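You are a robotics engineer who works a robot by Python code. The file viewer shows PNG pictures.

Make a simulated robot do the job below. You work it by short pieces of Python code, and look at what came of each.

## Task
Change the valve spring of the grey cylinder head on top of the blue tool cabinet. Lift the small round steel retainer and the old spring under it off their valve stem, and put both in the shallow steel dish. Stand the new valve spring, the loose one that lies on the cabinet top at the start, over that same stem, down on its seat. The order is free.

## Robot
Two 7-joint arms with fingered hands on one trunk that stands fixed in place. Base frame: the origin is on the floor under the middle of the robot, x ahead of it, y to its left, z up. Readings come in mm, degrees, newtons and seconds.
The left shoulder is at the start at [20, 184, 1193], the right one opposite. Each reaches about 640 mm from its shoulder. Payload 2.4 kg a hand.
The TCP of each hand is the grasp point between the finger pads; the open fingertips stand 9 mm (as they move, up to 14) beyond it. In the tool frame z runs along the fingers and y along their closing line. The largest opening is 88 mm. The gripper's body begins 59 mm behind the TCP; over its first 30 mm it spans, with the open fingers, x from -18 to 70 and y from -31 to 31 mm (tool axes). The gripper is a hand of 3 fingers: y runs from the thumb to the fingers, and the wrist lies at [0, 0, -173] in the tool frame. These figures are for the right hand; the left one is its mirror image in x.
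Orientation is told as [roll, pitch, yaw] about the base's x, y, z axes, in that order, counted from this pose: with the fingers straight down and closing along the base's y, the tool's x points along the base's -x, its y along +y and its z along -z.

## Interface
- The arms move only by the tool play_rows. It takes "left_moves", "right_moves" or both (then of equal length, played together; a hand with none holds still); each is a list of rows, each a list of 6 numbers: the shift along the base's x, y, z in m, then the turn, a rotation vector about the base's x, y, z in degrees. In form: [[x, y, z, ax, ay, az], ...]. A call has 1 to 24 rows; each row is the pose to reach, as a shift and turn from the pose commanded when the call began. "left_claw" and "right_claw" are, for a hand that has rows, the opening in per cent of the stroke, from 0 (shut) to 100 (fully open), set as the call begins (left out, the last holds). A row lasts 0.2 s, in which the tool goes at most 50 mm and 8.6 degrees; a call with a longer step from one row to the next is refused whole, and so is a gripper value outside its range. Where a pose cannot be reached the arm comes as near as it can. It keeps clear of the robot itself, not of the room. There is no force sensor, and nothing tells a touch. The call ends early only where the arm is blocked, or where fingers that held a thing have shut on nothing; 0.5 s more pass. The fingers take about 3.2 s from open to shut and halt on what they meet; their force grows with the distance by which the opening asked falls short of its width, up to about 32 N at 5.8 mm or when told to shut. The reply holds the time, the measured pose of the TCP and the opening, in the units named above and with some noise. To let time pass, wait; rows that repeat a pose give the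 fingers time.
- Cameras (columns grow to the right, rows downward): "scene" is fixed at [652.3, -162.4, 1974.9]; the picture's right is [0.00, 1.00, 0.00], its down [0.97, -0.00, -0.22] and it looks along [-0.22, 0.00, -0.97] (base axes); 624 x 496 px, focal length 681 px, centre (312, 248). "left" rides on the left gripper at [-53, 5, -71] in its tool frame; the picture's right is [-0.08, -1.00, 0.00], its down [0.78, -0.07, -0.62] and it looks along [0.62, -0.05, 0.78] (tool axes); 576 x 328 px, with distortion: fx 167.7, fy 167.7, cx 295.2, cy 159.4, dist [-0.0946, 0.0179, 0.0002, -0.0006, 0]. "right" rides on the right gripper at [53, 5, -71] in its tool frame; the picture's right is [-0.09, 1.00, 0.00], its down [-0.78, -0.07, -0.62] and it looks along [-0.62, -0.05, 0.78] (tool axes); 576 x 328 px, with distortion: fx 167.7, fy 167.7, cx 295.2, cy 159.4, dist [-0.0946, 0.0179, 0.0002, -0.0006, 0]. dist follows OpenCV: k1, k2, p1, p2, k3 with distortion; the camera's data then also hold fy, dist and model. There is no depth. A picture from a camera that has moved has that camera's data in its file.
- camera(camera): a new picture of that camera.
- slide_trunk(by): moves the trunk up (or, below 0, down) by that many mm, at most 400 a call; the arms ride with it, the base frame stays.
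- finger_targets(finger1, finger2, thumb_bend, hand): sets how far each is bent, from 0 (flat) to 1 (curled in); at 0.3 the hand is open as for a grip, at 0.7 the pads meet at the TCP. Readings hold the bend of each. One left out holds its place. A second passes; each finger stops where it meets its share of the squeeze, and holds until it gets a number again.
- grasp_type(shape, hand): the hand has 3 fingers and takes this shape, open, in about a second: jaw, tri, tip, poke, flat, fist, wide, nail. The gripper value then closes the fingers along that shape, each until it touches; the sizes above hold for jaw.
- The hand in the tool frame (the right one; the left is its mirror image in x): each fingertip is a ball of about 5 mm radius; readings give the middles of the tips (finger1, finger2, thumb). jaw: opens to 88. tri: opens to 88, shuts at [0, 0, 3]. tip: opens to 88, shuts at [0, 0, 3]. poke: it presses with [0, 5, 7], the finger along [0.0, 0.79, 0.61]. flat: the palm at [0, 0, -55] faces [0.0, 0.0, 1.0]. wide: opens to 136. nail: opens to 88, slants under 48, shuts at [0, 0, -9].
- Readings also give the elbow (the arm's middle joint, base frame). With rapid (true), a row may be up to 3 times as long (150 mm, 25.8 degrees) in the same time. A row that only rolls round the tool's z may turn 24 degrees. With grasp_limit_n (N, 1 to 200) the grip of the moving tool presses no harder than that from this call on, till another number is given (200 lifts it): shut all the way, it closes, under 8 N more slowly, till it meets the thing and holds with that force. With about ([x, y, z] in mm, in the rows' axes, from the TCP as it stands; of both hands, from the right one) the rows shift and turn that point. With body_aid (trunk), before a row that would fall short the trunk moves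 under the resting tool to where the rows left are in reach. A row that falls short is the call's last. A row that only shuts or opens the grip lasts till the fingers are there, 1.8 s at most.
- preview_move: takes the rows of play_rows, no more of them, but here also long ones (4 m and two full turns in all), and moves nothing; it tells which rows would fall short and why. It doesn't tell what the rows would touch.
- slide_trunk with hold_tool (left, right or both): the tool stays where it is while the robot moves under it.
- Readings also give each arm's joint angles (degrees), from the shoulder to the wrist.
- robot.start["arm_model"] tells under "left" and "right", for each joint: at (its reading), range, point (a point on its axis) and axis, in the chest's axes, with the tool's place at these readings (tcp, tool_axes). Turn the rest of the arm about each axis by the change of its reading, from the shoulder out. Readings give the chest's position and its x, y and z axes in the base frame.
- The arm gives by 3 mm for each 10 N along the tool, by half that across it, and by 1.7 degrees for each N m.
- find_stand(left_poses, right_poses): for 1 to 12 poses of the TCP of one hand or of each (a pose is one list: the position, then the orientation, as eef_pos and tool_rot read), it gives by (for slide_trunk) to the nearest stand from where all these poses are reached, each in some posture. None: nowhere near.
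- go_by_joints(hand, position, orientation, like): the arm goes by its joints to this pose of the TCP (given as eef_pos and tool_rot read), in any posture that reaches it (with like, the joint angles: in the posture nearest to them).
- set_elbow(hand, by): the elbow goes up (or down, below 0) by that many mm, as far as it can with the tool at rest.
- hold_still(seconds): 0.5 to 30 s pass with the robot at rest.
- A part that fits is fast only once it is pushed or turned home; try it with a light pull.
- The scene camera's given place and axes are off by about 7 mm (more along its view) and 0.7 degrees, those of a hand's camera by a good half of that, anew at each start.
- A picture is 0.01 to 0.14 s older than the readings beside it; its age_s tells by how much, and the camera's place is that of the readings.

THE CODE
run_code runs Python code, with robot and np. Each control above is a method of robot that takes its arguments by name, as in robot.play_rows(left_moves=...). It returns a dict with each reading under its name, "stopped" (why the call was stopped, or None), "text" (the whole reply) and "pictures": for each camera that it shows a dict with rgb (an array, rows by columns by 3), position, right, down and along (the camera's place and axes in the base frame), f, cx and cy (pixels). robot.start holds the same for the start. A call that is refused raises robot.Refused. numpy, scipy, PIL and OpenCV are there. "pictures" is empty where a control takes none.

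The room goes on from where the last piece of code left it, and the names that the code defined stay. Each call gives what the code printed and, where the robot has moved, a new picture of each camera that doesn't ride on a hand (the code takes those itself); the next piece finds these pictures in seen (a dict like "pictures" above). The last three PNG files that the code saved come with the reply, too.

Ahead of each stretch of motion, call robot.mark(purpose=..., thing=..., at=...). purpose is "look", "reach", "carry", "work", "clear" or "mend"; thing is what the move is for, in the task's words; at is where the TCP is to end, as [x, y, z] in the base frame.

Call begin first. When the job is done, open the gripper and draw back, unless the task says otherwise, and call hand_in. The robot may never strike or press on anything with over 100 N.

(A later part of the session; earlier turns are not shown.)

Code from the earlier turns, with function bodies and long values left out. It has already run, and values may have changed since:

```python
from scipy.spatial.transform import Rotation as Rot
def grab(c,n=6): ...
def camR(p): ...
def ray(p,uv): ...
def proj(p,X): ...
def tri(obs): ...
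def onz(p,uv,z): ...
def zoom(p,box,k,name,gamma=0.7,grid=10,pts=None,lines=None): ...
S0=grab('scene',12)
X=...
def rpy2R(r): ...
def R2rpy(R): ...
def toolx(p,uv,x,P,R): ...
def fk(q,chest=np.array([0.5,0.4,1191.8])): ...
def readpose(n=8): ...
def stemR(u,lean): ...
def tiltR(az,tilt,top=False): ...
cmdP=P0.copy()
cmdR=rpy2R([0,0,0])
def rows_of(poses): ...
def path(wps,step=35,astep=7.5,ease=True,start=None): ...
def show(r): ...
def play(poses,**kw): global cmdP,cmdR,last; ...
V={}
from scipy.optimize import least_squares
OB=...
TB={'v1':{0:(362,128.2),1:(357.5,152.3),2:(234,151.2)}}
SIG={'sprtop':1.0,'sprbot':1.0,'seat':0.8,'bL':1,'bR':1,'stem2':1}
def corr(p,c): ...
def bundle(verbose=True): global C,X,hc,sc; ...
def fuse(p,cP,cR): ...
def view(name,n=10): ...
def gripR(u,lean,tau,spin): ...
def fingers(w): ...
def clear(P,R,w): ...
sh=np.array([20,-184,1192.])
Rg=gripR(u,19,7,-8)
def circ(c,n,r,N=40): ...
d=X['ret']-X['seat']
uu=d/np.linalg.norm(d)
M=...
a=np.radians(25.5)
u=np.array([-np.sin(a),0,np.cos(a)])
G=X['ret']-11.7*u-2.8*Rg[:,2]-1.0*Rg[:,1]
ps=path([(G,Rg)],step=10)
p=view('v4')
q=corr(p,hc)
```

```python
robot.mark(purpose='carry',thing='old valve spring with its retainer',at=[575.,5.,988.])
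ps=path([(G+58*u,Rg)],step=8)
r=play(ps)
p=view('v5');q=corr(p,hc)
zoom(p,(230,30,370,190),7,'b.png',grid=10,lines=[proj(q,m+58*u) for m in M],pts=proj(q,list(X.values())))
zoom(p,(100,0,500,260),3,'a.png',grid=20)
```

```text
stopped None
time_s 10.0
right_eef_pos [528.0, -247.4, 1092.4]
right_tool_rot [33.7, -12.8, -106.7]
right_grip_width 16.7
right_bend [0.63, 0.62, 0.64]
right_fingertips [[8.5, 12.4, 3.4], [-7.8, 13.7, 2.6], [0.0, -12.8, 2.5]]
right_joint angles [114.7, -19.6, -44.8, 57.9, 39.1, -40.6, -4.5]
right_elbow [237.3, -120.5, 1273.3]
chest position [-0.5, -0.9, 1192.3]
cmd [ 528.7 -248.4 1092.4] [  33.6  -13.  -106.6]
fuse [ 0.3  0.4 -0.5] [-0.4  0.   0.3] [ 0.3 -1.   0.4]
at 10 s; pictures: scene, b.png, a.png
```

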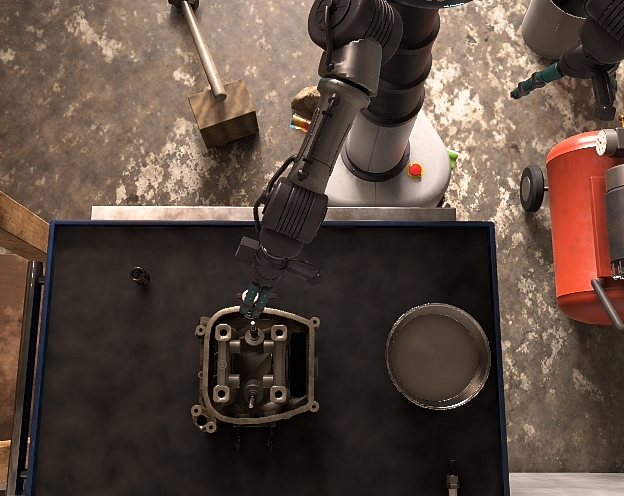

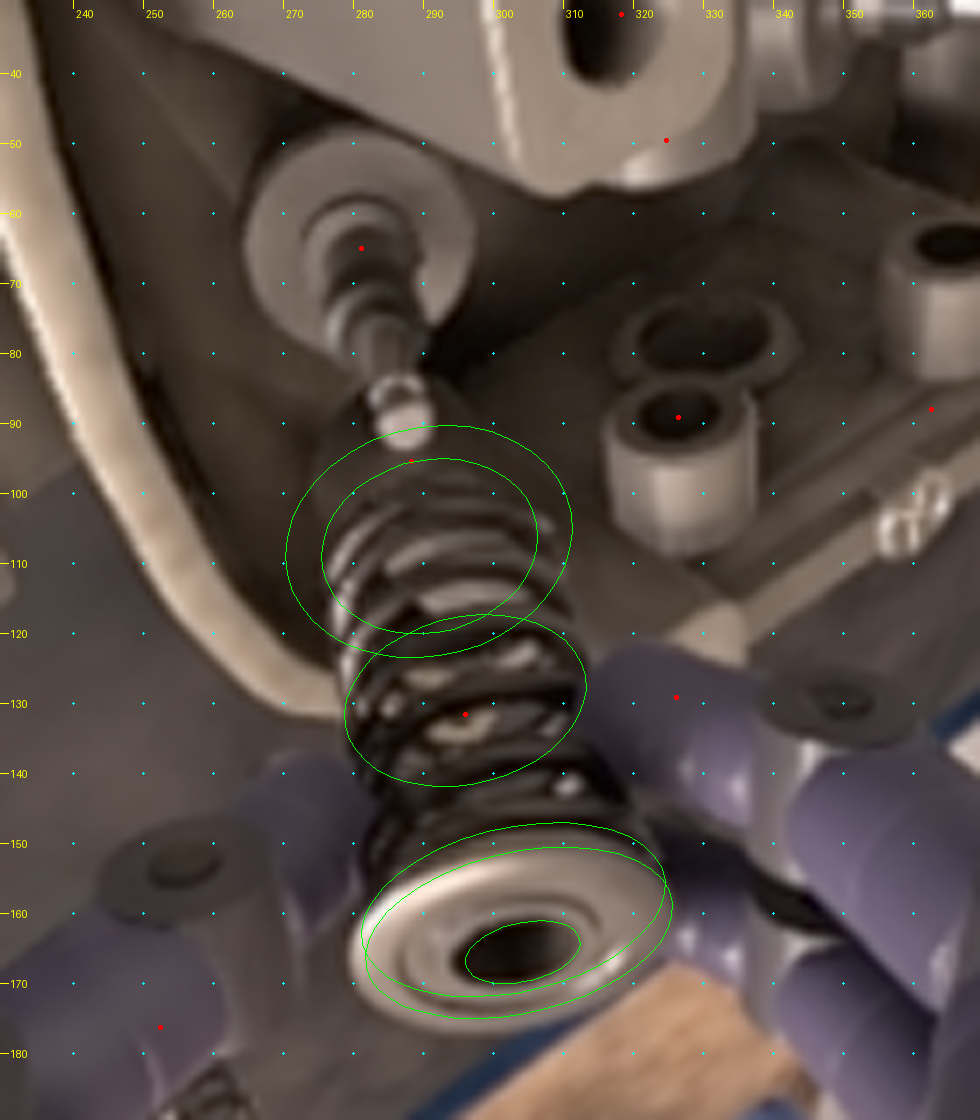

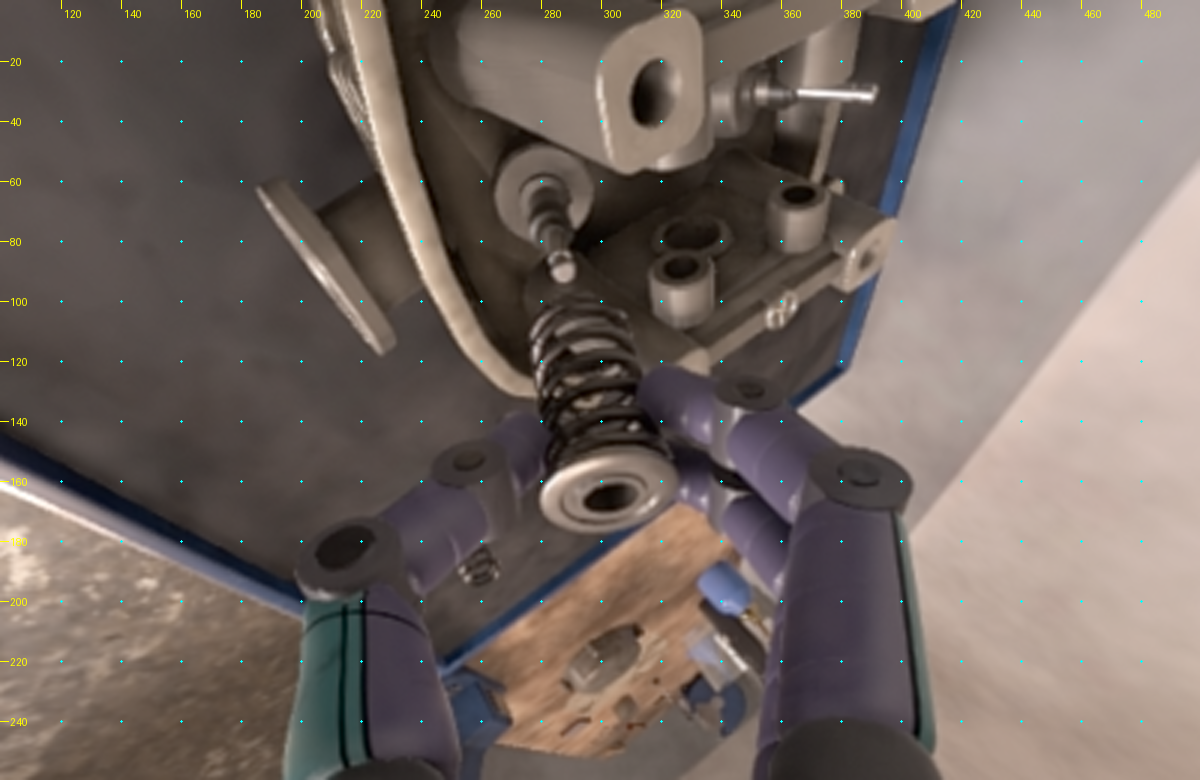

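```python
S5=grab('scene',12)
zoom(S5,(232,305,272,355),18,'a.png',grid=5,pts=proj(C['S'],[X['seat'],X['ret']-5*u]))
zoom(V['v5'],(255,10,345,110),11,'b.png',grid=5)
zoom(S5,(210,170,350,330),6,'c.png',grid=10)
for z in [962,964]:
    print(onz(C['S'],(434,357.3),z),onz(C['S'],(478,357.3),z),onz(C['S'],(434,313.5),z))
for z in [985,990,995]:
    print(onz(C['S'],(437.7,355.3),z),onz(C['S'],(490.7,357),z),onz(C['S'],(436,302),z))
```

```text
[596.10323344  13.08323267 962.        ] [595.99403297  78.18731838 962.        ] [531.10085773  15.49121863 962.        ]
[596.2194449   12.73014715 964.        ] [596.11045855  77.70657804 964.        ] [531.34452458  15.13341158 964.        ]
[594.56748099  14.48372843 985.        ] [596.87289328  91.04841713 985.        ] [516.92240264  14.94901064 985.        ]
[594.87241374  13.57362761 990.        ] [597.16626431  89.75434173 990.        ] [517.61672817  14.03657643 990.        ]
[595.1773465  12.6635268 995.       ] [597.45963534  88.46026633 995.        ] [518.3110537   13.12414221 995.        ]
at 10 s; pictures: a.png, b.png, c.png
```

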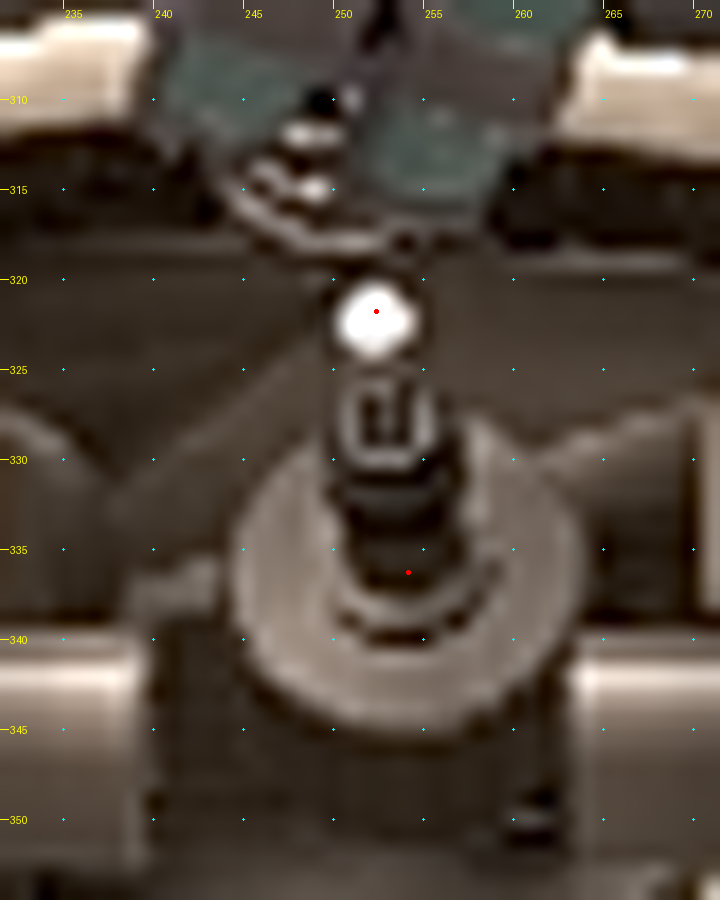

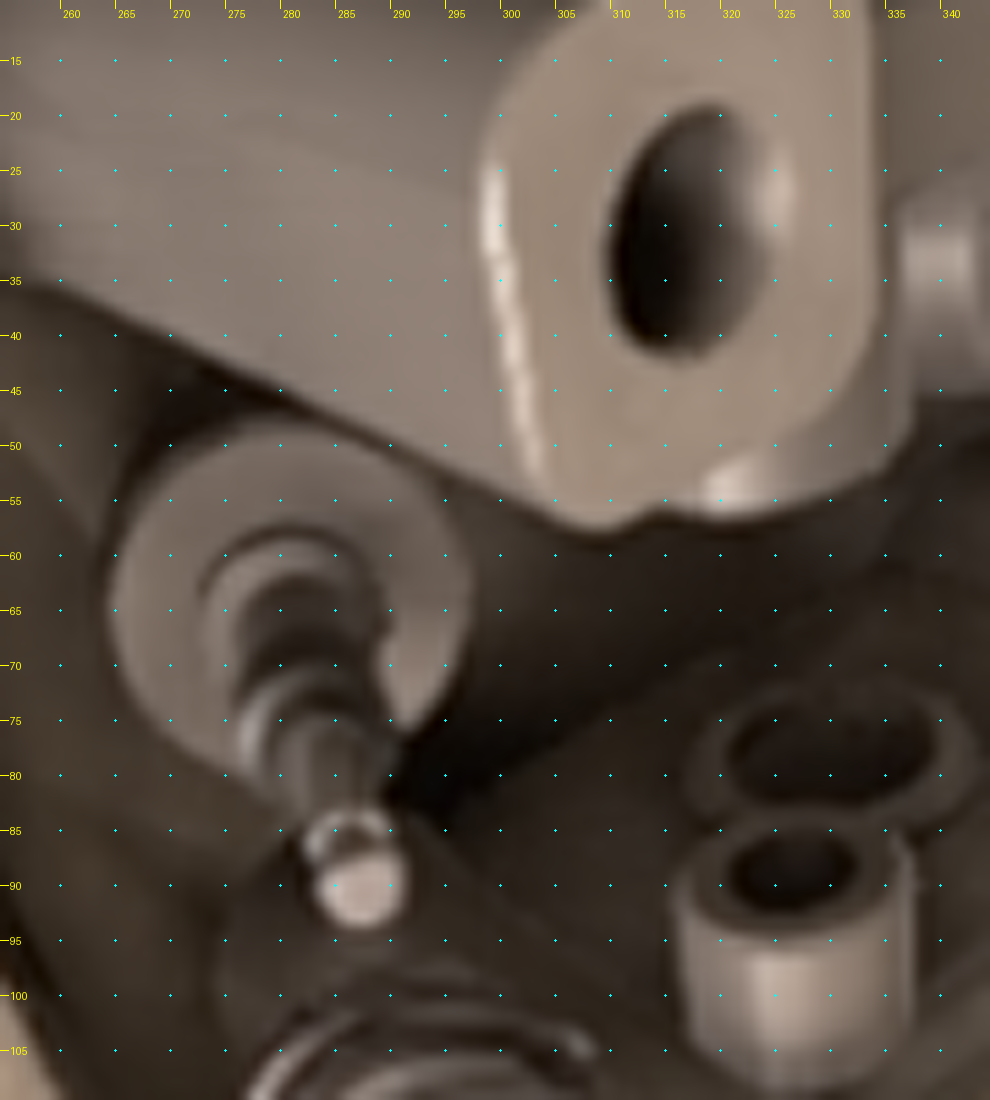

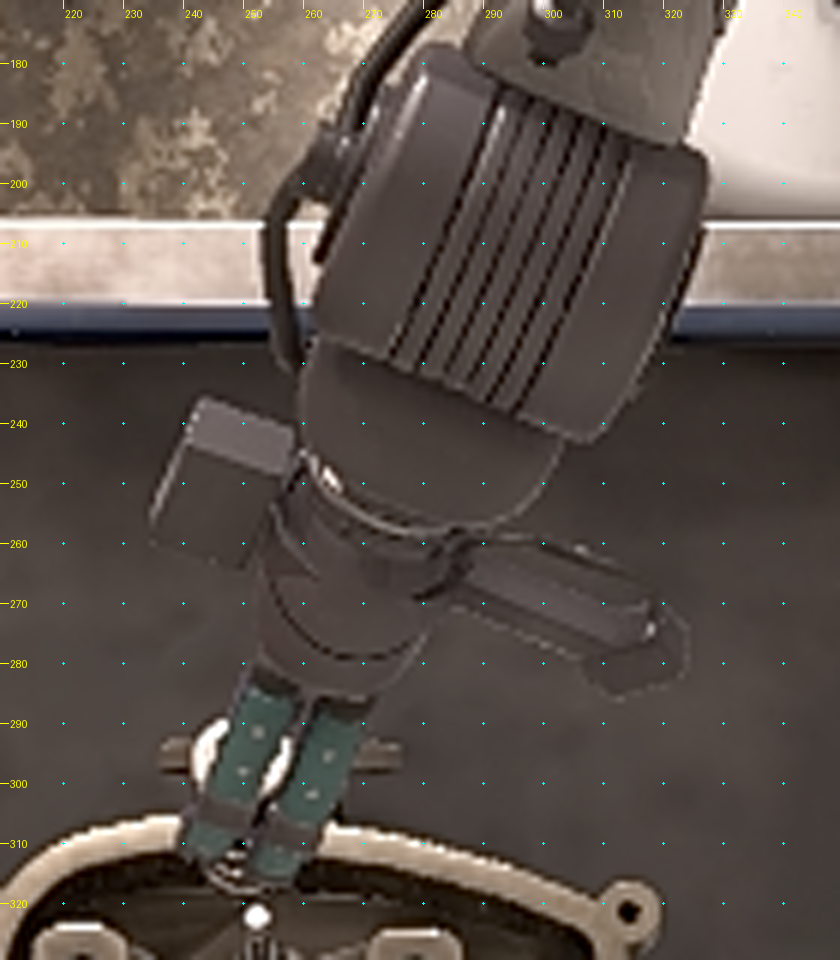

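```python
OB['S']['tip']=(252.3,322.2);OB['S']['seat']=(254.1,336.2)
OB['v5']={'tip':(287.3,90.3),'seat':(280.9,64.8),'pNL':(317.8,31.3),'bR':(326.6,88.7),'stem2':(391,30.5),'pFR':(388.6,85.6)}
OB['v3']={'ret':(304.2,164.6),'pNL':(368.6,101.3)}
bundle()
d=X['tip']-X['seat'];print(np.linalg.norm(d),np.degrees(np.arctan2(-d[0],d[2])),d)
sd_t=Rg.T@(-u);top_t=Rg.T@(X['ret']-G);bot_t=top_t+43.5*sd_t
print(sd_t,top_t,bot_t)
def dR(az,tilt,roll): return tiltR(az,tilt)@Rot.from_euler('z',roll,degrees=True).as_matrix()
DC=np.array([596,13,963.]);RIM=circ(np.array([596,13,993.]),[0,0,1],76.5,200)
def report(ps,w=17):
    for P,R in ps:
        F=fingers(w);F=F[~((F[:,3]==0)&(F[:,0]>20)&(np.abs(F[:,1])>15))]
        F=np.r_[F,[[-43,y,z,0] for y in(-10,10) for z in (-85,-100,-115,-130)],[[-19,y,z,0] for y in(-30,0,30) for z in (-65,-75,-85)]]
        Q=P+F[:,:3]@R.T
        dr=(np.linalg.norm(Q[:,None]-RIM[None],axis=2).min(1)-F[:,3]).min()
        B=circ(P+R@bot_t,R@sd_t,10.4)
        print(P.round(0),'spr tilt',round(np.degrees(np.arccos(-(R@sd_t)[2]))),'ret r',round(np.linalg.norm((P+R@top_t-DC)[:2])),'low',B[:,2].min().round(1),'hand low',(Q[:,2]-F[:,3]).min().round(1),'rim',dr.round(1),np.linalg.norm(B[:,None]-RIM[None],axis=2).min().round(1),'reach',np.linalg.norm(P-173*R[:,2]-sh).round(0))
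print(np.degrees(Rot.from_matrix(dR(-30,36,75)@Rg.T).magnitude()))
W2=(np.array([552,-8,1040.]),dR(12,42,105))
ps=path([([524,-205,1112],dR(-20,34,80)),([535,-90,1100],dR(0,36,90)),W2],step=25,astep=6)
report(ps)
W3=(np.array([578,6,986.]),dR(15,54,175))
ps2=path([([572,3,1005],dR(14,50,145)),W3],start=W2,step=10,astep=7)
print();report(ps2)
print(robot.preview_move(right_moves=rows_of(ps+ps2[1::2]+[W3]))['text'])
```

```text
res S sprtop [0.92 0.75]
 res v0 sprtop [-0.8  -0.53]
 res v1 bR [0.84 0.29]
 tip v1 0 [-0.32 -0.35]
 tip v1 1 [0.64 0.86]
 tip v1 2 [-0.26 -0.99]
 tip v2 0 [-0.11 -0.26]
 tip v2 1 [0.21 1.01]
 tip v2 2 [-0.29 -0.98]
cost 15.662763707014015 hand [-1.38  2.55  0.85 -0.1  -0.02  0.27] [0.44 0.43 0.85 0.11 0.14 0.17] scene [-5.13  0.58 -6.73 -0.51 -0.07 -0.15]
bL [ 586.6 -233.4 1047.8] [1.4 1.1 2.1]
bR [ 586.9 -266.4 1046.5] [1.  1.2 1.3]
eFL [ 665.9 -165.1 1017.6] [1.  1.  1.1]
eFR1 [ 671.6 -327.5 1017. ] [0.8 1.  1.1]
eFR2 [ 693.7 -306.2 1018.4] [0.9 1.1 1.5]
eNL [ 549.3 -164.2 1017.2] [0.8 0.8 1. ]
eNR [ 561.1 -325.2 1017.2] [0.5 0.8 0.9]
pFL [ 649.1 -212.1 1065.3] [0.8 0.9 0.7]
pFR [ 649.2 -287.3 1065.3] [0.7 0.9 0.7]
pNL [ 569.  -212.1 1065.4] [0.6 0.7 0.6]
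pNR [ 568.7 -287.  1065.2] [0.6 0.7 0.7]
port [ 507.4 -249.7  987.5] [1.3 0.7 2.3]
ret [ 550.7 -249.3 1049.1] [0.5 0.7 0.7]
seat [ 569.4 -249.3 1009.6] [0.8 1.  1.5]
sprbot [ 478.3 -424.7  962.4] [1.1 1.7 2.3]
sprtop [ 477.6 -422.5  998.2] [1.  1.7 2. ]
stem2 [ 665.6 -249.6 1044.5] [1.4 1.1 1.2]
tip [ 553.6 -249.4 1043.9] [0.5 0.8 0.9]
37.74328722823719 24.70892273646526 [-15.7769198   -0.13237496  34.28741765]
[ 0.32341883 -0.12824336  0.93752541] [-3.74359193  2.46503114 -8.46041762] [10.32512706 -3.11355507 32.3219379 ]
4.591020235530952
[ 527. -238. 1099.] spr tilt 26 ret r 263 low 1064.3 hand low 1082.5 rim 173.8 186.1 reach 425.0
[ 524. -217. 1110.] spr tilt 27 ret r 243 low 1075.5 hand low 1093.4 rim 178.9 171.4 reach 420.0
[ 524. -192. 1112.] spr tilt 29 ret r 221 low 1077.4 hand low 1095.1 rim 173.9 151.9 reach 417.0
[ 526. -168. 1111.] spr tilt 30 ret r 198 low 1076.3 hand low 1093.7 rim 155.3 132.3 reach 417.0
[ 528. -144. 1108.] spr tilt 31 ret r 175 low 1074.1 hand low 1091.3 rim 137.2 114.0 reach 419.0
[ 531. -119. 1105.] spr tilt 32 ret r 152 low 1071.1 hand low 1088.1 rim 120.2 97.5 reach 422.0
[ 534.  -95. 1101.] spr tilt 33 ret r 129 low 1067.3 hand low 1083.9 rim 104.7 83.2 reach 426.0
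[ 538.  -72. 1094.] spr tilt 35 ret r 108 low 1060.8 hand low 1076.8 rim 89.4 69.6 reach 429.0
[ 542.  -51. 1082.] spr tilt 38 ret r 90 low 1048.9 hand low 1064.2 rim 72.4 56.1 reach 433.0
[ 546.  -33. 1066.] spr tilt 40 ret r 74 low 1033.9 hand low 1048.6 rim 55.6 46.8 reach 437.0
[ 550.  -16. 1049.] spr tilt 43 ret r 60 low 1017.3 hand low 1031.2 rim 39.2 44.7 reach 443.0
[ 552.   -8. 1040.] spr tilt 44 ret r 54 low 1008.6 hand low 1022.2 rim 30.4 45.4 reach 446.0

[ 554.   -7. 1036.] spr tilt 45 ret r 52 low 1005.6 hand low 1018.8 rim 27.4 47.5 reach 447.0
[ 559.   -4. 1030.] spr tilt 49 ret r 47 low 999.8 hand low 1012.3 rim 23.1 52.1 reach 450.0
[ 563.   -2. 1023.] spr tilt 53 ret r 43 low 994.5 hand low 1006.4 rim 20.0 56.3 reach 452.0
[ 566.   -0. 1017.] spr tilt 56 ret r 40 low 989.6 hand low 1000.9 rim 17.0 59.5 reach 454.0
[ 569.    2. 1011.] spr tilt 59 ret r 37 low 985.0 hand low 995.9 rim 14.4 61.2 reach 456.0
[ 572.    3. 1006.] spr tilt 62 ret r 35 low 980.9 hand low 991.5 rim 12.0 61.9 reach 457.0
[ 574.    4. 1001.] spr tilt 65 ret r 33 low 977.0 hand low 987.6 rim 10.8 61.8 reach 458.0
[575.   5. 996.] spr tilt 67 ret r 31 low 973.3 hand low 984.1 rim 10.8 61.3 reach 460.0
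[577.   5. 992.] spr tilt 70 ret r 30 low 969.8 hand low 981.0 rim 11.5 60.8 reach 461.0
[578.   6. 988.] spr tilt 72 ret r 29 low 966.7 hand low 976.1 rim 12.4 60.6 reach 462.0
[578.   6. 986.] spr tilt 73 ret r 29 low 965.2 hand low 973.5 rim 9.8 60.5 reach 462.0
every row is in reach
right fingertips at the last pose, as now bent (base frame): [[589.0, -4.0, 992.0], [580.0, -9.0, 979.0], [576.0, 19.0, 984.0]]
at 10 s; pictures: scene
```

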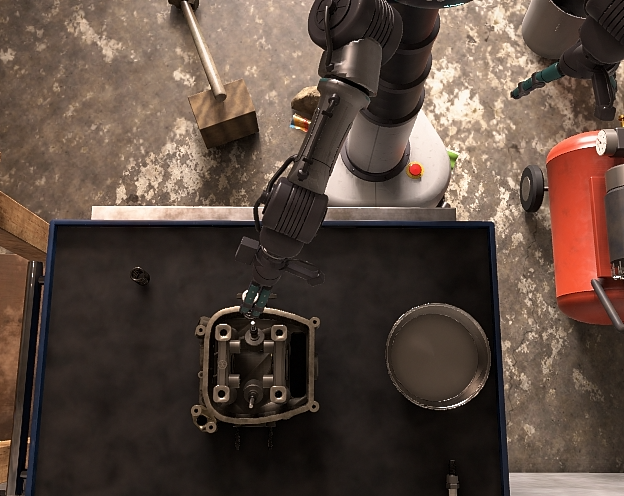

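```python
robot.mark(purpose='carry',thing='old valve spring with its retainer',at=[573.,4.,986.])
r=play(ps)
p=view('v6');q=corr(p,hc)
DM=[circ(DC,[0,0,1],65,80),circ(np.array([596,13,993.]),[0,0,1],76.5,80)]
zoom(p,(100,0,500,300),3,'a.png',grid=20,lines=[proj(q,m) for m in DM])
zoom(p,(0,0,576,328),2,'b.png',grid=0)
```

```text
stopped None
time_s 13.5
right_eef_pos [550.5, -7.8, 1040.4]
right_tool_rot [40.7, 9.9, -89.3]
right_grip_width 16.7
right_bend [0.63, 0.62, 0.64]
right_fingertips [[8.5, 12.4, 3.4], [-7.8, 13.7, 2.6], [0.0, -12.8, 2.5]]
right_joint angles [109.4, -22.4, -2.2, 44.0, 3.3, -22.9, 24.5]
right_elbow [238.6, -94.3, 1241.2]
chest position [-0.4, -0.7, 1192.8]
cmd [ 552.   -8. 1040.] [ 41.   10.  -89.3]
fuse [-0.5  0.2  0.1] [-0.2 -0.   0. ] [ 1.3 -0.2 -0.4]
at 13 s; pictures: scene, a.png, b.png
```

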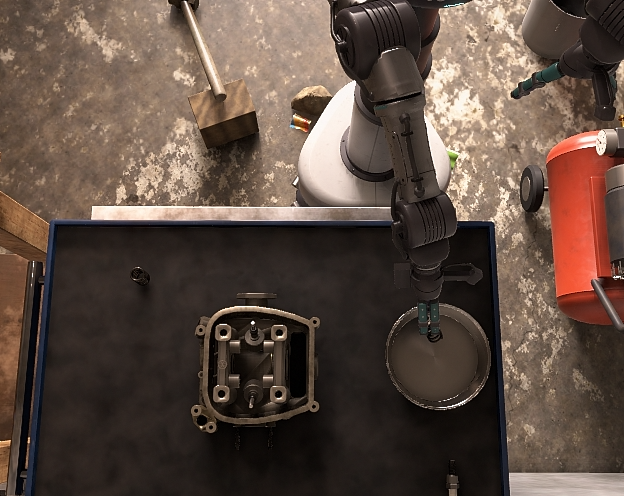

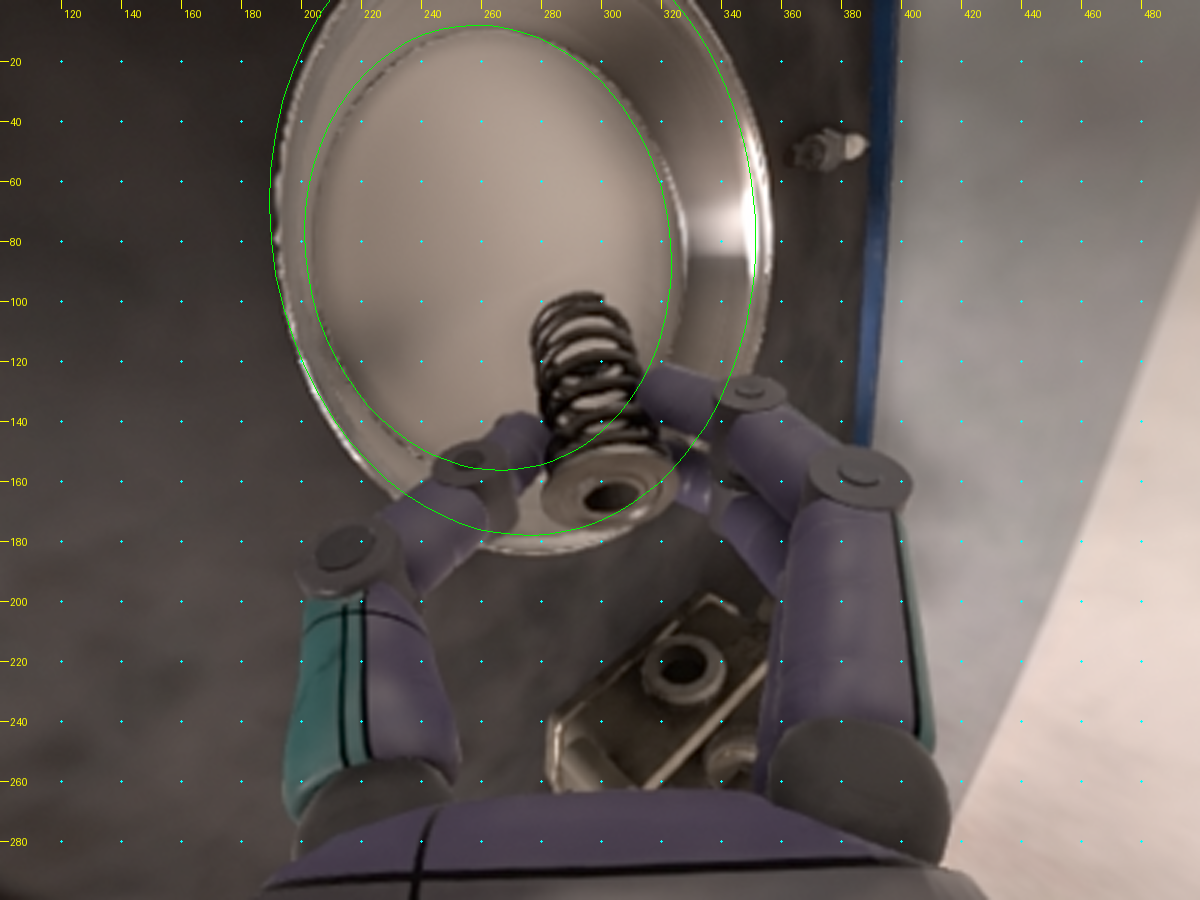

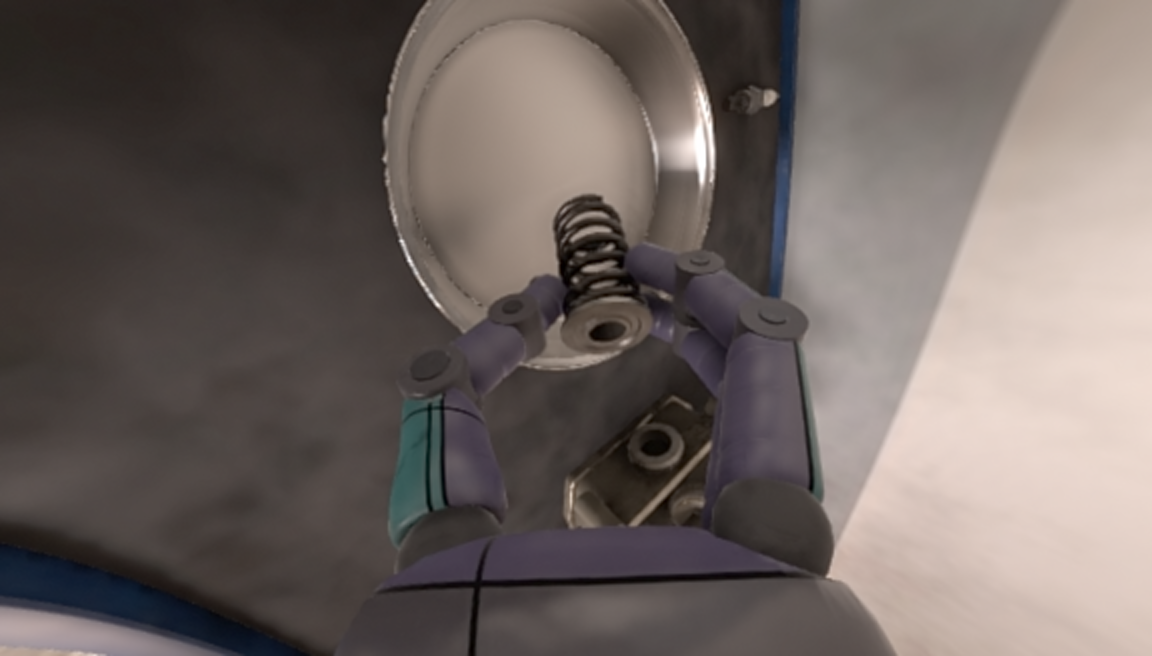

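```python
def fitcirc(obs,x0):
    def res(x):
        return [np.linalg.norm(onz(c,uv,x[2])[:2]-x[:2])-x[3] for c,uvs in obs for uv in uvs]
    s=least_squares(res,x0);return s.x.round(1),np.round(s.fun,1)
q=corr(V['v6'],hc)
print(fitcirc([(C['S'],[(478,357.3),(434,313.5),(440,400.8),(393,342),(410,320.5),(457,321),(466,387)]),(q,[(260,9.7),(298,23),(321,55),(328,80),(325,110),(240,152),(213,122),(204.5,80),(214,38),(236,16)])],[596,13,963,65]))
print(fitcirc([(C['S'],[(490.7,357),(436,302),(385,355),(440,409.7)]),(q,[(357.3,80),(346,33),(327,2),(192,70),(199,25),(199,120),(220,155),(282,184.7),(353,117)])],[596,13,993,76]))
```

```text
(array([595.2,  11.2, 970.8,  63.9]), array([ 1. , -1. ,  0.3, -1.1, -1.8, -0.6, -0.6, -0.7, -1.1, -0.8,  1.4,
        0.5,  1.5,  1.6,  0.4,  0.9,  0.2]))
(array([ 594.1,    9.6, 1001. ,   75.6]), array([ 1.7, -0.9, -2.5,  1.4,  1.3, -2.6, -2.8,  0.2,  0.9,  0.8,  0.1,
       -0. ,  2.4]))
at 13 s; pictures: none, as the robot has not moved
```

```python
CO={'floor':([596,13,966,65],{'S':[(478,357.3),(434,313.5),(440,400.8),(393,342),(410,320.5),(457,321),(466,387)],'v6':[(260,9.7),(298,23),(321,55),(328,80),(325,110),(240,152),(213,122),(204.5,80),(214,38),(236,16)]}),
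'rim':([596,13,996,76],{'S':[(490.7,357),(436,302),(385,355),(440,409.7)],'v6':[(357.3,80),(346,33),(327,2),(192,70),(199,25),(199,120),(220,155),(282,184.7),(353,117)]})}
OB['v6']={}
def bundle(verbose=True,ps=0.5,as_=0.12):
    global C,X,hc,sc,CI
    names=sorted({k for o in OB.values() for k in o if sum(k in oo for oo in OB.values())>1})
    vs=[v for v in OB if v!='S']
    raw=lambda v:S0 if v=='S' else V[v]
    X0=np.array([tri([(raw(v),o[k]) for v,o in OB.items() if k in o])[0] for k in names])
    n0=12+6*len(vs);n1=n0+3*len(names)
    def cams(x):
        c={'S':corr(S0,x[6:12])}
        for i,v in enumerate(vs): c[v]=corr(V[v],x[:6]+x[12+6*i:18+6*i])
        return c
    def res(x,rep=False):
        c=cams(x);XX=dict(zip(names,x[n0:n1].reshape(-1,3)));r=[]
        for v,o in OB.items():
            for k,uv in o.items():
                if k in XX:
                    e=proj(c[v],XX[k])[0]-uv;r+=list(e/SIG.get(k,0.3))
                    if rep and np.abs(e).max()>0.6: print(' res',v,k,e.round(2))
        for v,o in TB.items():
            for i,uv in o.items():
                e=proj(corr(V[v],x[:6]),V[v]['P']+V[v]['R']@V[v]['tips'][i])[0]-uv;r+=list(e/1.5)
        for (k,(_,o)),y in zip(CO.items(),x[n1:].reshape(-1,4)):
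            e=np.array([np.linalg.norm(onz(c[v],uv,y[2])[:2]-y[:2])-y[3] for v,uvs in o.items() for uv in uvs]);r+=list(e/0.7)
            if rep: print(k,e.round(1))
        r+=list(x[:3]/2.5)+list(x[3:6]/0.3)+list(x[6:9]/[5,5,8])+list(x[9:12]/0.5)
        for i in range(len(vs)): r+=list(x[12+6*i:15+6*i]/ps)+list(x[15+6*i:18+6*i]/as_)
        z=[XX[k][2] for k in ['pNR','pNL','pFR','pFL']];r+=list((z-np.mean(z))/0.3)
        r+=list((XX['sprtop']-XX['sprbot'])[:2]/0.7)
        return np.array(r)
    s=least_squares(res,np.r_[np.zeros(n0),X0.ravel(),np.ravel([v[0] for v in CO.values()])],loss='soft_l1',f_scale=2)
    C=cams(s.x);X=dict(zip(names,s.x[n0:n1].reshape(-1,3)));hc=s.x[:6];sc=s.x[6:12];CI=dict(zip(CO,s.x[n1:].reshape(-1,4)))
    sd=np.sqrt(np.diag(np.linalg.inv(s.jac.T@s.jac)))
    if verbose:
        res(s.x,True);print('cost',s.cost,'hand',hc.round(2),sd[:6].round(2),'scene',sc.round(2))
        for i,v in enumerate(vs): print(v,s.x[12+6*i:18+6*i].round(2))
        for i,k in enumerate(names): print(k,X[k].round(1),sd[n0+3*i:n0+3*i+3].round(1))
        print({k:v.round(1) for k,v in CI.items()},sd[n1:].round(1))
bundle()
```

```text
res S sprtop [0.35 0.88]
 res v0 sprtop [-1.15 -0.59]
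 res v0 sprbot [0.62 0.31]
 res v1 bR [0.83 0.28]
floor [ 0.2 -0.4  0.2  0.3 -0.6 -0.6 -1.4  0.  -0.3 -0.3  1.3 -0.2 -0.   0.5
 -0.2  0.9  0.6]
rim [ 0.5  0.5 -0.8  0.6  0.9 -2.5 -2.6 -0.1  0.7  0.3 -0.4 -0.8  1.7]
cost 38.066454750264015 hand [-1.38  2.76  1.31  0.02 -0.03  0.14] [0.42 0.44 0.82 0.14 0.13 0.18] scene [-5.28  2.96 -3.03 -0.35 -0.12 -0.42]
v0 [-0.04  0.15  0.08 -0.03 -0.03  0.05]
v1 [ 0.23  0.07 -0.02 -0.06  0.06 -0.01]
v2 [-0.39  0.11  0.05 -0.04 -0.05 -0.  ]
v5 [-0.03  0.25  0.02  0.02  0.08 -0.07]
v3 [-0.24  0.09  0.05 -0.   -0.02  0.01]
v6 [ 0.25 -0.33  0.1   0.1  -0.05  0.03]
bL [ 585.9 -233.4 1047.8] [1.4 1.1 2.1]
bR [ 586.4 -266.3 1046.4] [1.  1.2 1.3]
eFL [ 664.5 -165.3 1017.7] [0.9 0.9 1.1]
eFR1 [ 671.  -327.  1016.9] [0.9 1.  1.2]
eFR2 [ 692.9 -305.6 1018.3] [0.9 1.  1.5]
eNL [ 548.4 -164.7 1017.7] [0.7 0.8 1.1]
eNR [ 560.9 -325.1 1017. ] [0.6 0.9 0.9]
pFL [ 648.2 -212.1 1065.2] [0.8 0.8 0.8]
pFR [ 648.5 -287.  1065.1] [0.8 0.9 0.8]
pNL [ 568.5 -212.3 1065.3] [0.6 0.7 0.7]
pNR [ 568.4 -286.9 1065.1] [0.6 0.8 0.8]
port [ 507.1 -249.8  987.5] [1.3 0.8 2.3]
ret [ 550.4 -249.5 1049.1] [0.5 0.7 0.8]
seat [ 568.9 -249.3 1009.6] [0.8 1.  1.5]
sprbot [ 478.3 -423.8  963.2] [0.9 1.5 2.1]
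sprtop [ 478.1 -423.6  997.3] [0.9 1.5 1.9]
stem2 [ 664.7 -249.3 1044.4] [1.4 1.1 1.3]
tip [ 553.2 -249.6 1043.8] [0.6 0.8 1. ]
{'floor': array([593.6,  10.9, 972.7,  63.2]), 'rim': array([ 593.2,    9.8, 1001.9,   74.9])} [1.  0.9 1.4 0.4 1.  0.9 1.2 0.4]
at 13 s; pictures: none, as the robot has not moved
```

```python
DC=np.array([593.5,10.5,970.]);RIM=circ(np.array([593.3,10,1002.]),[0,0,1],74.5,200)
W3=(np.array([576,4,992.]),dR(15,54,175))
ps2=path([([569,1,1012],dR(14,49,145)),W3],step=10,astep=7)
report(ps2);report([W3],36)
pv=robot.preview_move(right_moves=rows_of(ps2));print(pv['text'])
```

```text
[ 554.   -7. 1037.] spr tilt 45 ret r 49 low 1006.5 hand low 1019.8 rim 19.9 46.1 reach 447.0
[ 557.   -5. 1032.] spr tilt 49 ret r 46 low 1002.5 hand low 1015.1 rim 17.4 50.3 reach 449.0
[ 561.   -3. 1027.] spr tilt 52 ret r 42 low 998.5 hand low 1010.6 rim 15.3 53.8 reach 450.0
[ 564.   -2. 1023.] spr tilt 55 ret r 39 low 994.7 hand low 1006.3 rim 13.3 56.5 reach 452.0
[ 566.   -0. 1018.] spr tilt 58 ret r 37 low 991.0 hand low 1002.2 rim 11.4 58.1 reach 453.0
[5.690e+02 1.000e+00 1.013e+03] spr tilt 61 ret r 35 low 987.3 hand low 998.3 rim 9.7 59.0 reach 454.0
[ 571.    2. 1008.] spr tilt 64 ret r 33 low 983.7 hand low 994.7 rim 8.5 59.0 reach 455.0
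[ 572.    3. 1003.] spr tilt 67 ret r 31 low 980.1 hand low 991.2 rim 8.2 58.7 reach 456.0
[574.   3. 999.] spr tilt 69 ret r 30 low 976.5 hand low 987.9 rim 8.7 58.4 reach 457.0
[575.   4. 994.] spr tilt 72 ret r 28 low 973.0 hand low 982.5 rim 9.6 58.2 reach 458.0
[576.   4. 992.] spr tilt 73 ret r 28 low 971.2 hand low 979.5 rim 7.1 58.2 reach 458.0
[576.   4. 992.] spr tilt 73 ret r 28 low 971.2 hand low 980.2 rim 6.6 58.2 reach 458.0
every row is in reach
right fingertips at the last pose, as now bent (base frame): [[587.0, -6.0, 998.0], [578.0, -11.0, 985.0], [574.0, 17.0, 990.0]]
at 13 s; pictures: scene
```

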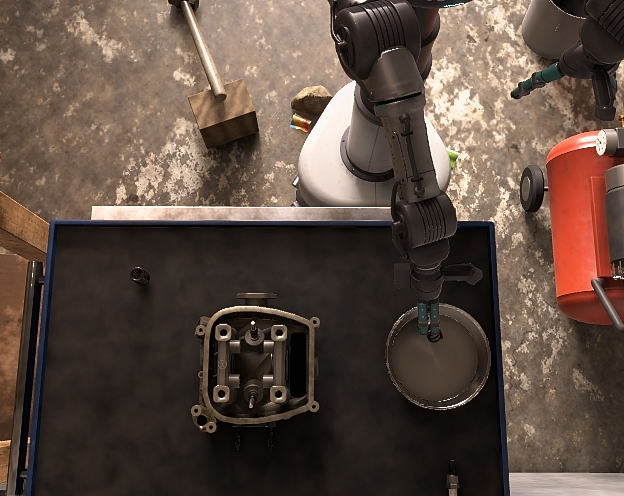

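```python
robot.mark(purpose='carry',thing='old valve spring with its retainer',at=[576.,4.,992.])
r=play(ps2)
p=view('v7');q=corr(p,hc)
DM=[circ(v[:3],[0,0,1],v[3],80) for v in CI.values()]
zoom(p,(100,0,500,300),3,'a.png',grid=20,lines=[proj(q,m) for m in DM])
zoom(grab('scene'),(370,260,510,420),6,'b.png',grid=0)
```

```text
stopped None
time_s 16.1
right_eef_pos [577.4, 4.3, 991.8]
right_tool_rot [6.8, 53.7, -156.6]
right_grip_width 16.5
right_bend [0.63, 0.62, 0.64]
right_fingertips [[8.5, 12.4, 3.4], [-7.8, 13.7, 2.6], [0.0, -12.8, 2.5]]
right_joint angles [91.1, -24.6, -18.8, 29.6, 26.4, -9.2, 79.9]
right_elbow [241.8, -93.2, 1170.8]
chest position [-0.6, -0.7, 1192.8]
cmd [576.   4. 992.] [   6.8   53.7 -156.5]
fuse [-0.9 -0.5  0.6] [ 1.1  0.5 -0.5] [-0.3  0.2 -0.3]
at 16 s; pictures: scene, a.png, b.png
```

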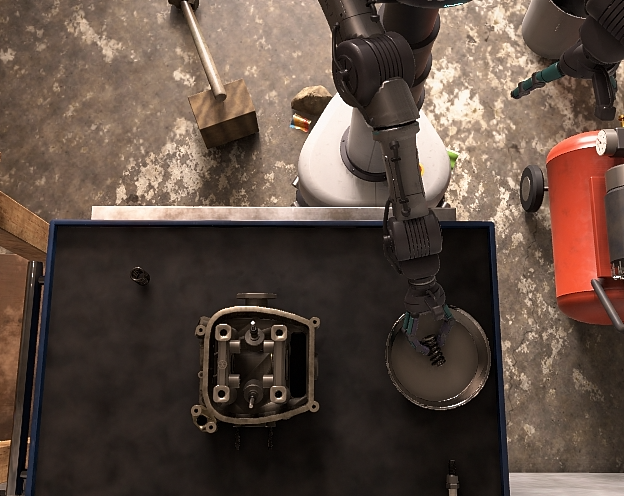

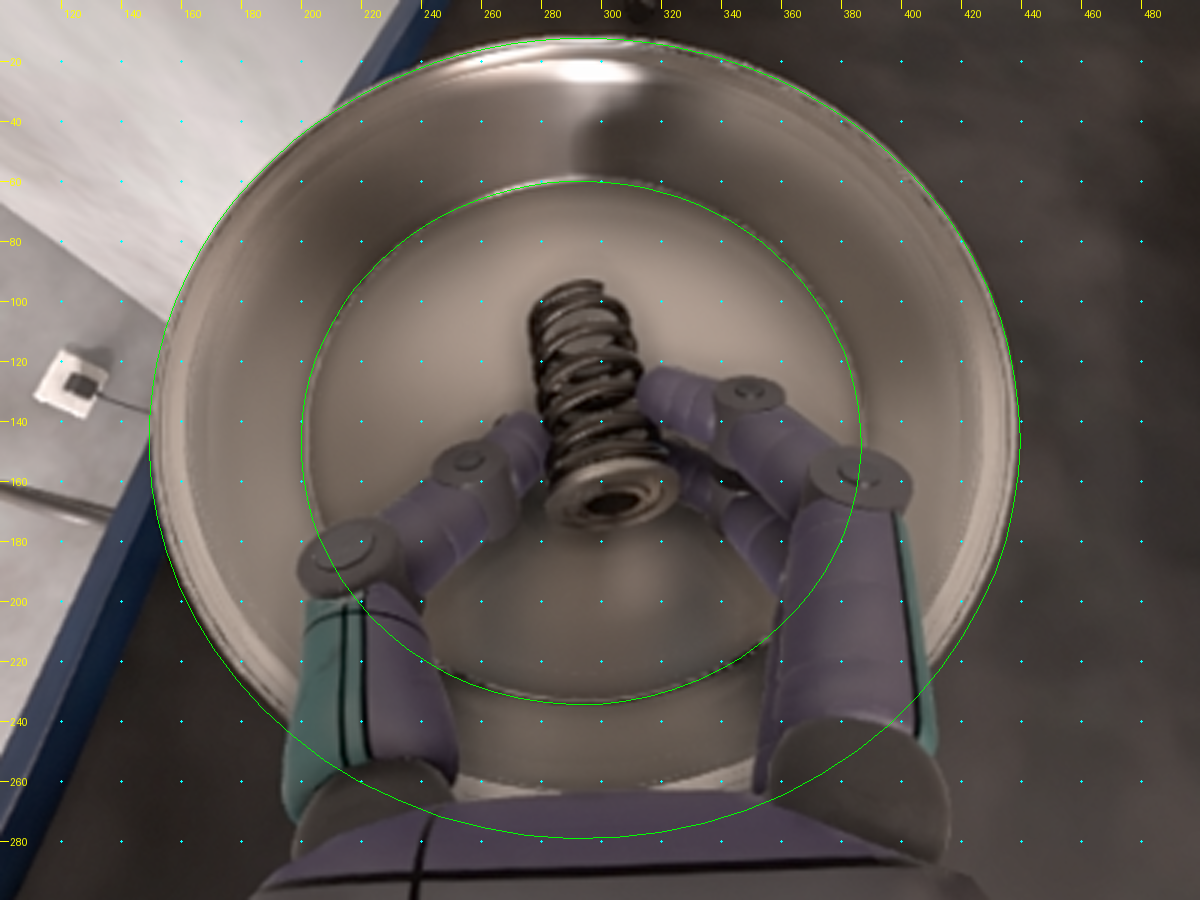

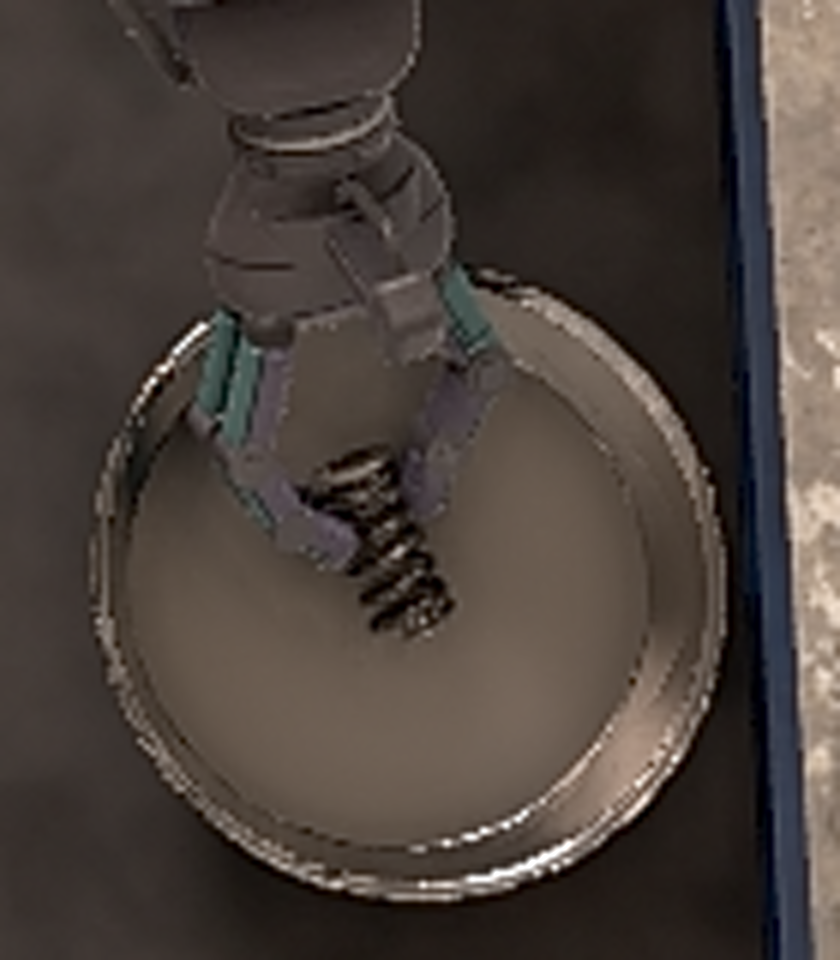

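```python
robot.mark(purpose='clear',thing='old valve spring with its retainer',at=[576.,4.,992.])
r=play([(cmdP,cmdR)],right_claw=42)
p=view('v8');q=corr(p,hc)
zoom(p,(100,0,500,300),3,'a.png',grid=0)
```

```text
stopped None
time_s 17.4
right_eef_pos [577.5, 4.2, 991.6]
right_tool_rot [7.0, 53.6, -156.5]
right_grip_width 35.8
right_bend [0.54, 0.53, 0.54]
right_fingertips [[7.9, 23.2, 3.3], [-7.8, 23.1, 3.8], [0.3, -24.0, 2.9]]
right_joint angles [91.1, -24.6, -18.9, 29.6, 26.4, -9.3, 79.9]
right_elbow [241.8, -93.2, 1170.8]
chest position [-0.4, -0.7, 1192.8]
cmd [576.   4. 992.] [   6.8   53.7 -156.5]
fuse [-0.9 -0.5  0.6] [ 1.1  0.4 -0.5] [-0.4  0.2 -0.1]
at 17 s; pictures: scene, a.png
```

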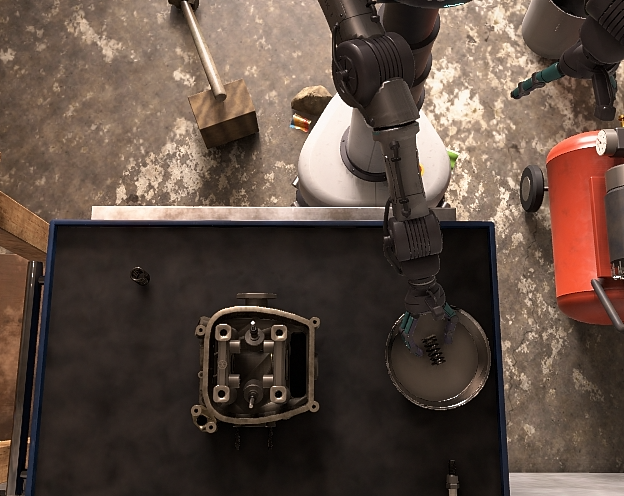

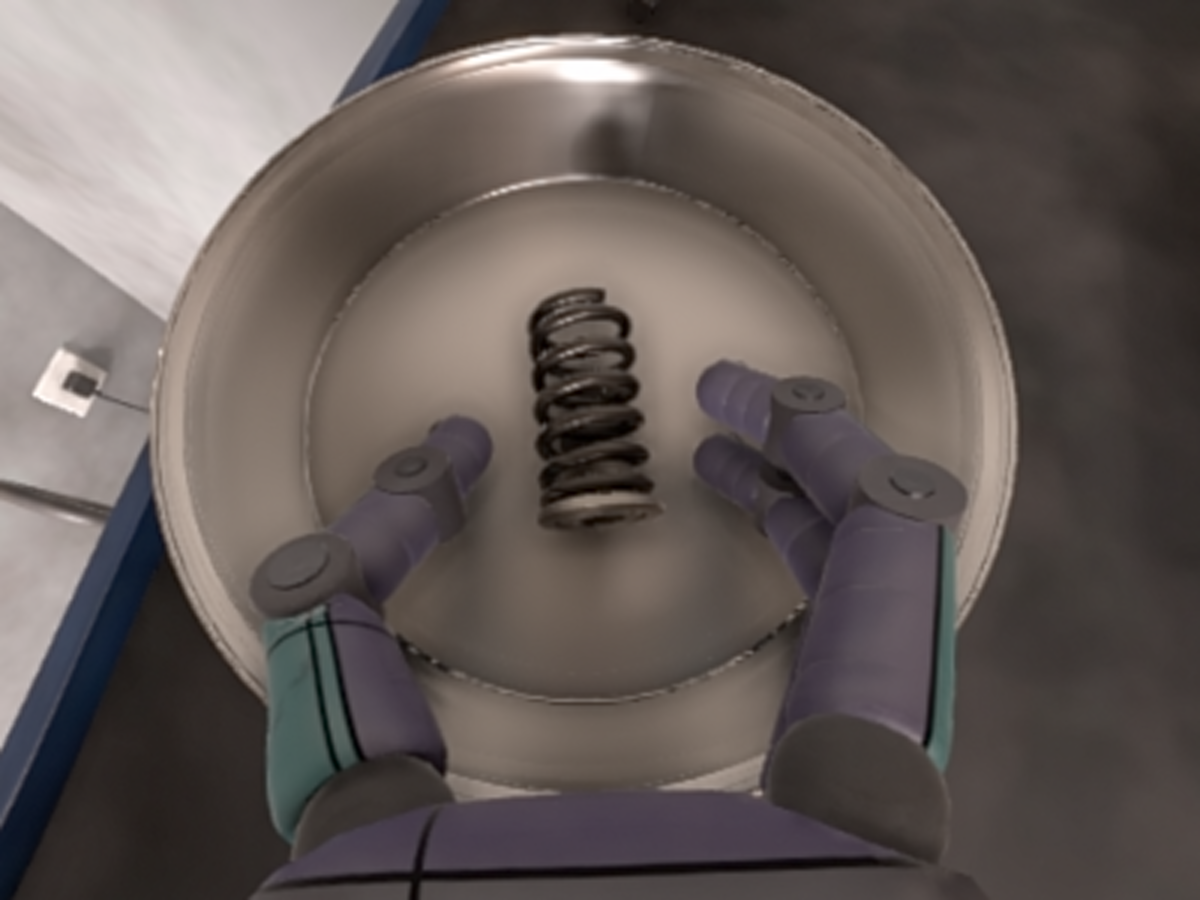

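```python
Rp=gripR([0,0,1.],19,7,0);azz=np.degrees(np.arctan2(Rp[1,2],Rp[0,2]))
Rp=Rot.from_euler('z',-27.6-azz,degrees=True).as_matrix()@Rp
print(R2rpy(Rp),Rp.T@[0,0,-1],sd_t)
SP=np.array([478.2,-423.7,1040.])-2.8*Rp[:,2]
ps=path([([552,-4,1045],dR(14,49,165)),([495,-140,1105],dR(2,38,115)),([478,-330,1095],dR(-18,26,55)),(SP,Rp)],step=38,astep=7.5)
print(len(ps));report(ps[:6],36);print([min(clear(P,R,36).values()) for P,R in ps])
pv=robot.preview_move(right_moves=rows_of(ps+[(SP-[0,0,48],Rp)]));print(pv['text'])
if 'every row is in reach' in pv['text']:
    robot.mark(purpose='reach',thing='new valve spring',at=[477.,-423.,997.])
    r=play(ps)
    p=view('v9');q=corr(p,hc)
    zoom(p,(230,40,370,190),7,'b.png',grid=10,pts=proj(q,[X['sprtop'],X['sprbot']]))
    zoom(p,(0,0,576,328),2,'a.png',grid=0)
```

```text
[  7.26752287 -18.9506019  -49.03938868] [ 0.32475285 -0.11964579  0.93820066] [ 0.32341883 -0.12824336  0.93752541]
19
[ 569.    3. 1009.] spr tilt 71 ret r 35 low 987.0 hand low 997.6 rim 15.5 59.7 reach 450.0
[ 555.   -2. 1040.] spr tilt 67 ret r 50 low 1017.1 hand low 1028.2 rim 33.9 60.2 reach 435.0
[ 543.  -12. 1058.] spr tilt 63 ret r 64 low 1033.0 hand low 1043.5 rim 44.0 54.3 reach 424.0
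[ 531.  -29. 1073.] spr tilt 60 ret r 83 low 1046.2 hand low 1056.3 rim 54.3 50.6 reach 412.0
[ 520.  -52. 1085.] spr tilt 56 ret r 104 low 1057.2 hand low 1067.0 rim 68.0 55.3 reach 400.0
[ 511.  -78. 1095.] spr tilt 52 ret r 129 low 1065.8 hand low 1075.4 rim 85.4 69.0 reach 390.0
[-5.1, 0.8, 18.5, 36.8, 49.3, 57.6, 63.1, 65.3, 65.1, 64.1, 64.0, 63.2, 62.1, 60.8, 58.9, 51.2, 37.9, 21.5, 13.0]
every row is in reach
right fingertips at the last pose, as now bent (base frame): [[490.0, -402.0, 992.0], [501.0, -413.0, 997.0], [461.0, -440.0, 989.0]]
stopped None
time_s 22.5
right_eef_pos [476.7, -423.0, 1041.3]
right_tool_rot [7.4, -19.0, -48.9]
right_grip_width 36.5
right_bend [0.54, 0.53, 0.54]
right_fingertips [[8.0, 24.6, 2.9], [-7.8, 23.1, 3.8], [0.3, -24.0, 2.9]]
right_joint angles [108.8, 34.9, 22.0, 33.8, -36.3, -56.7, -59.1]
right_elbow [218.5, -312.5, 1232.6]
chest position [-0.5, -0.9, 1192.1]
cmd [ 477.3 -423.3 1042.6] [  7.3 -19.  -49. ]
fuse [-0.7 -0.2  0.3] [ 0.3  0.2 -0.7] [ 0.9 -0.1  0.7]
at 23 s; pictures: scene, b.png, a.png
```

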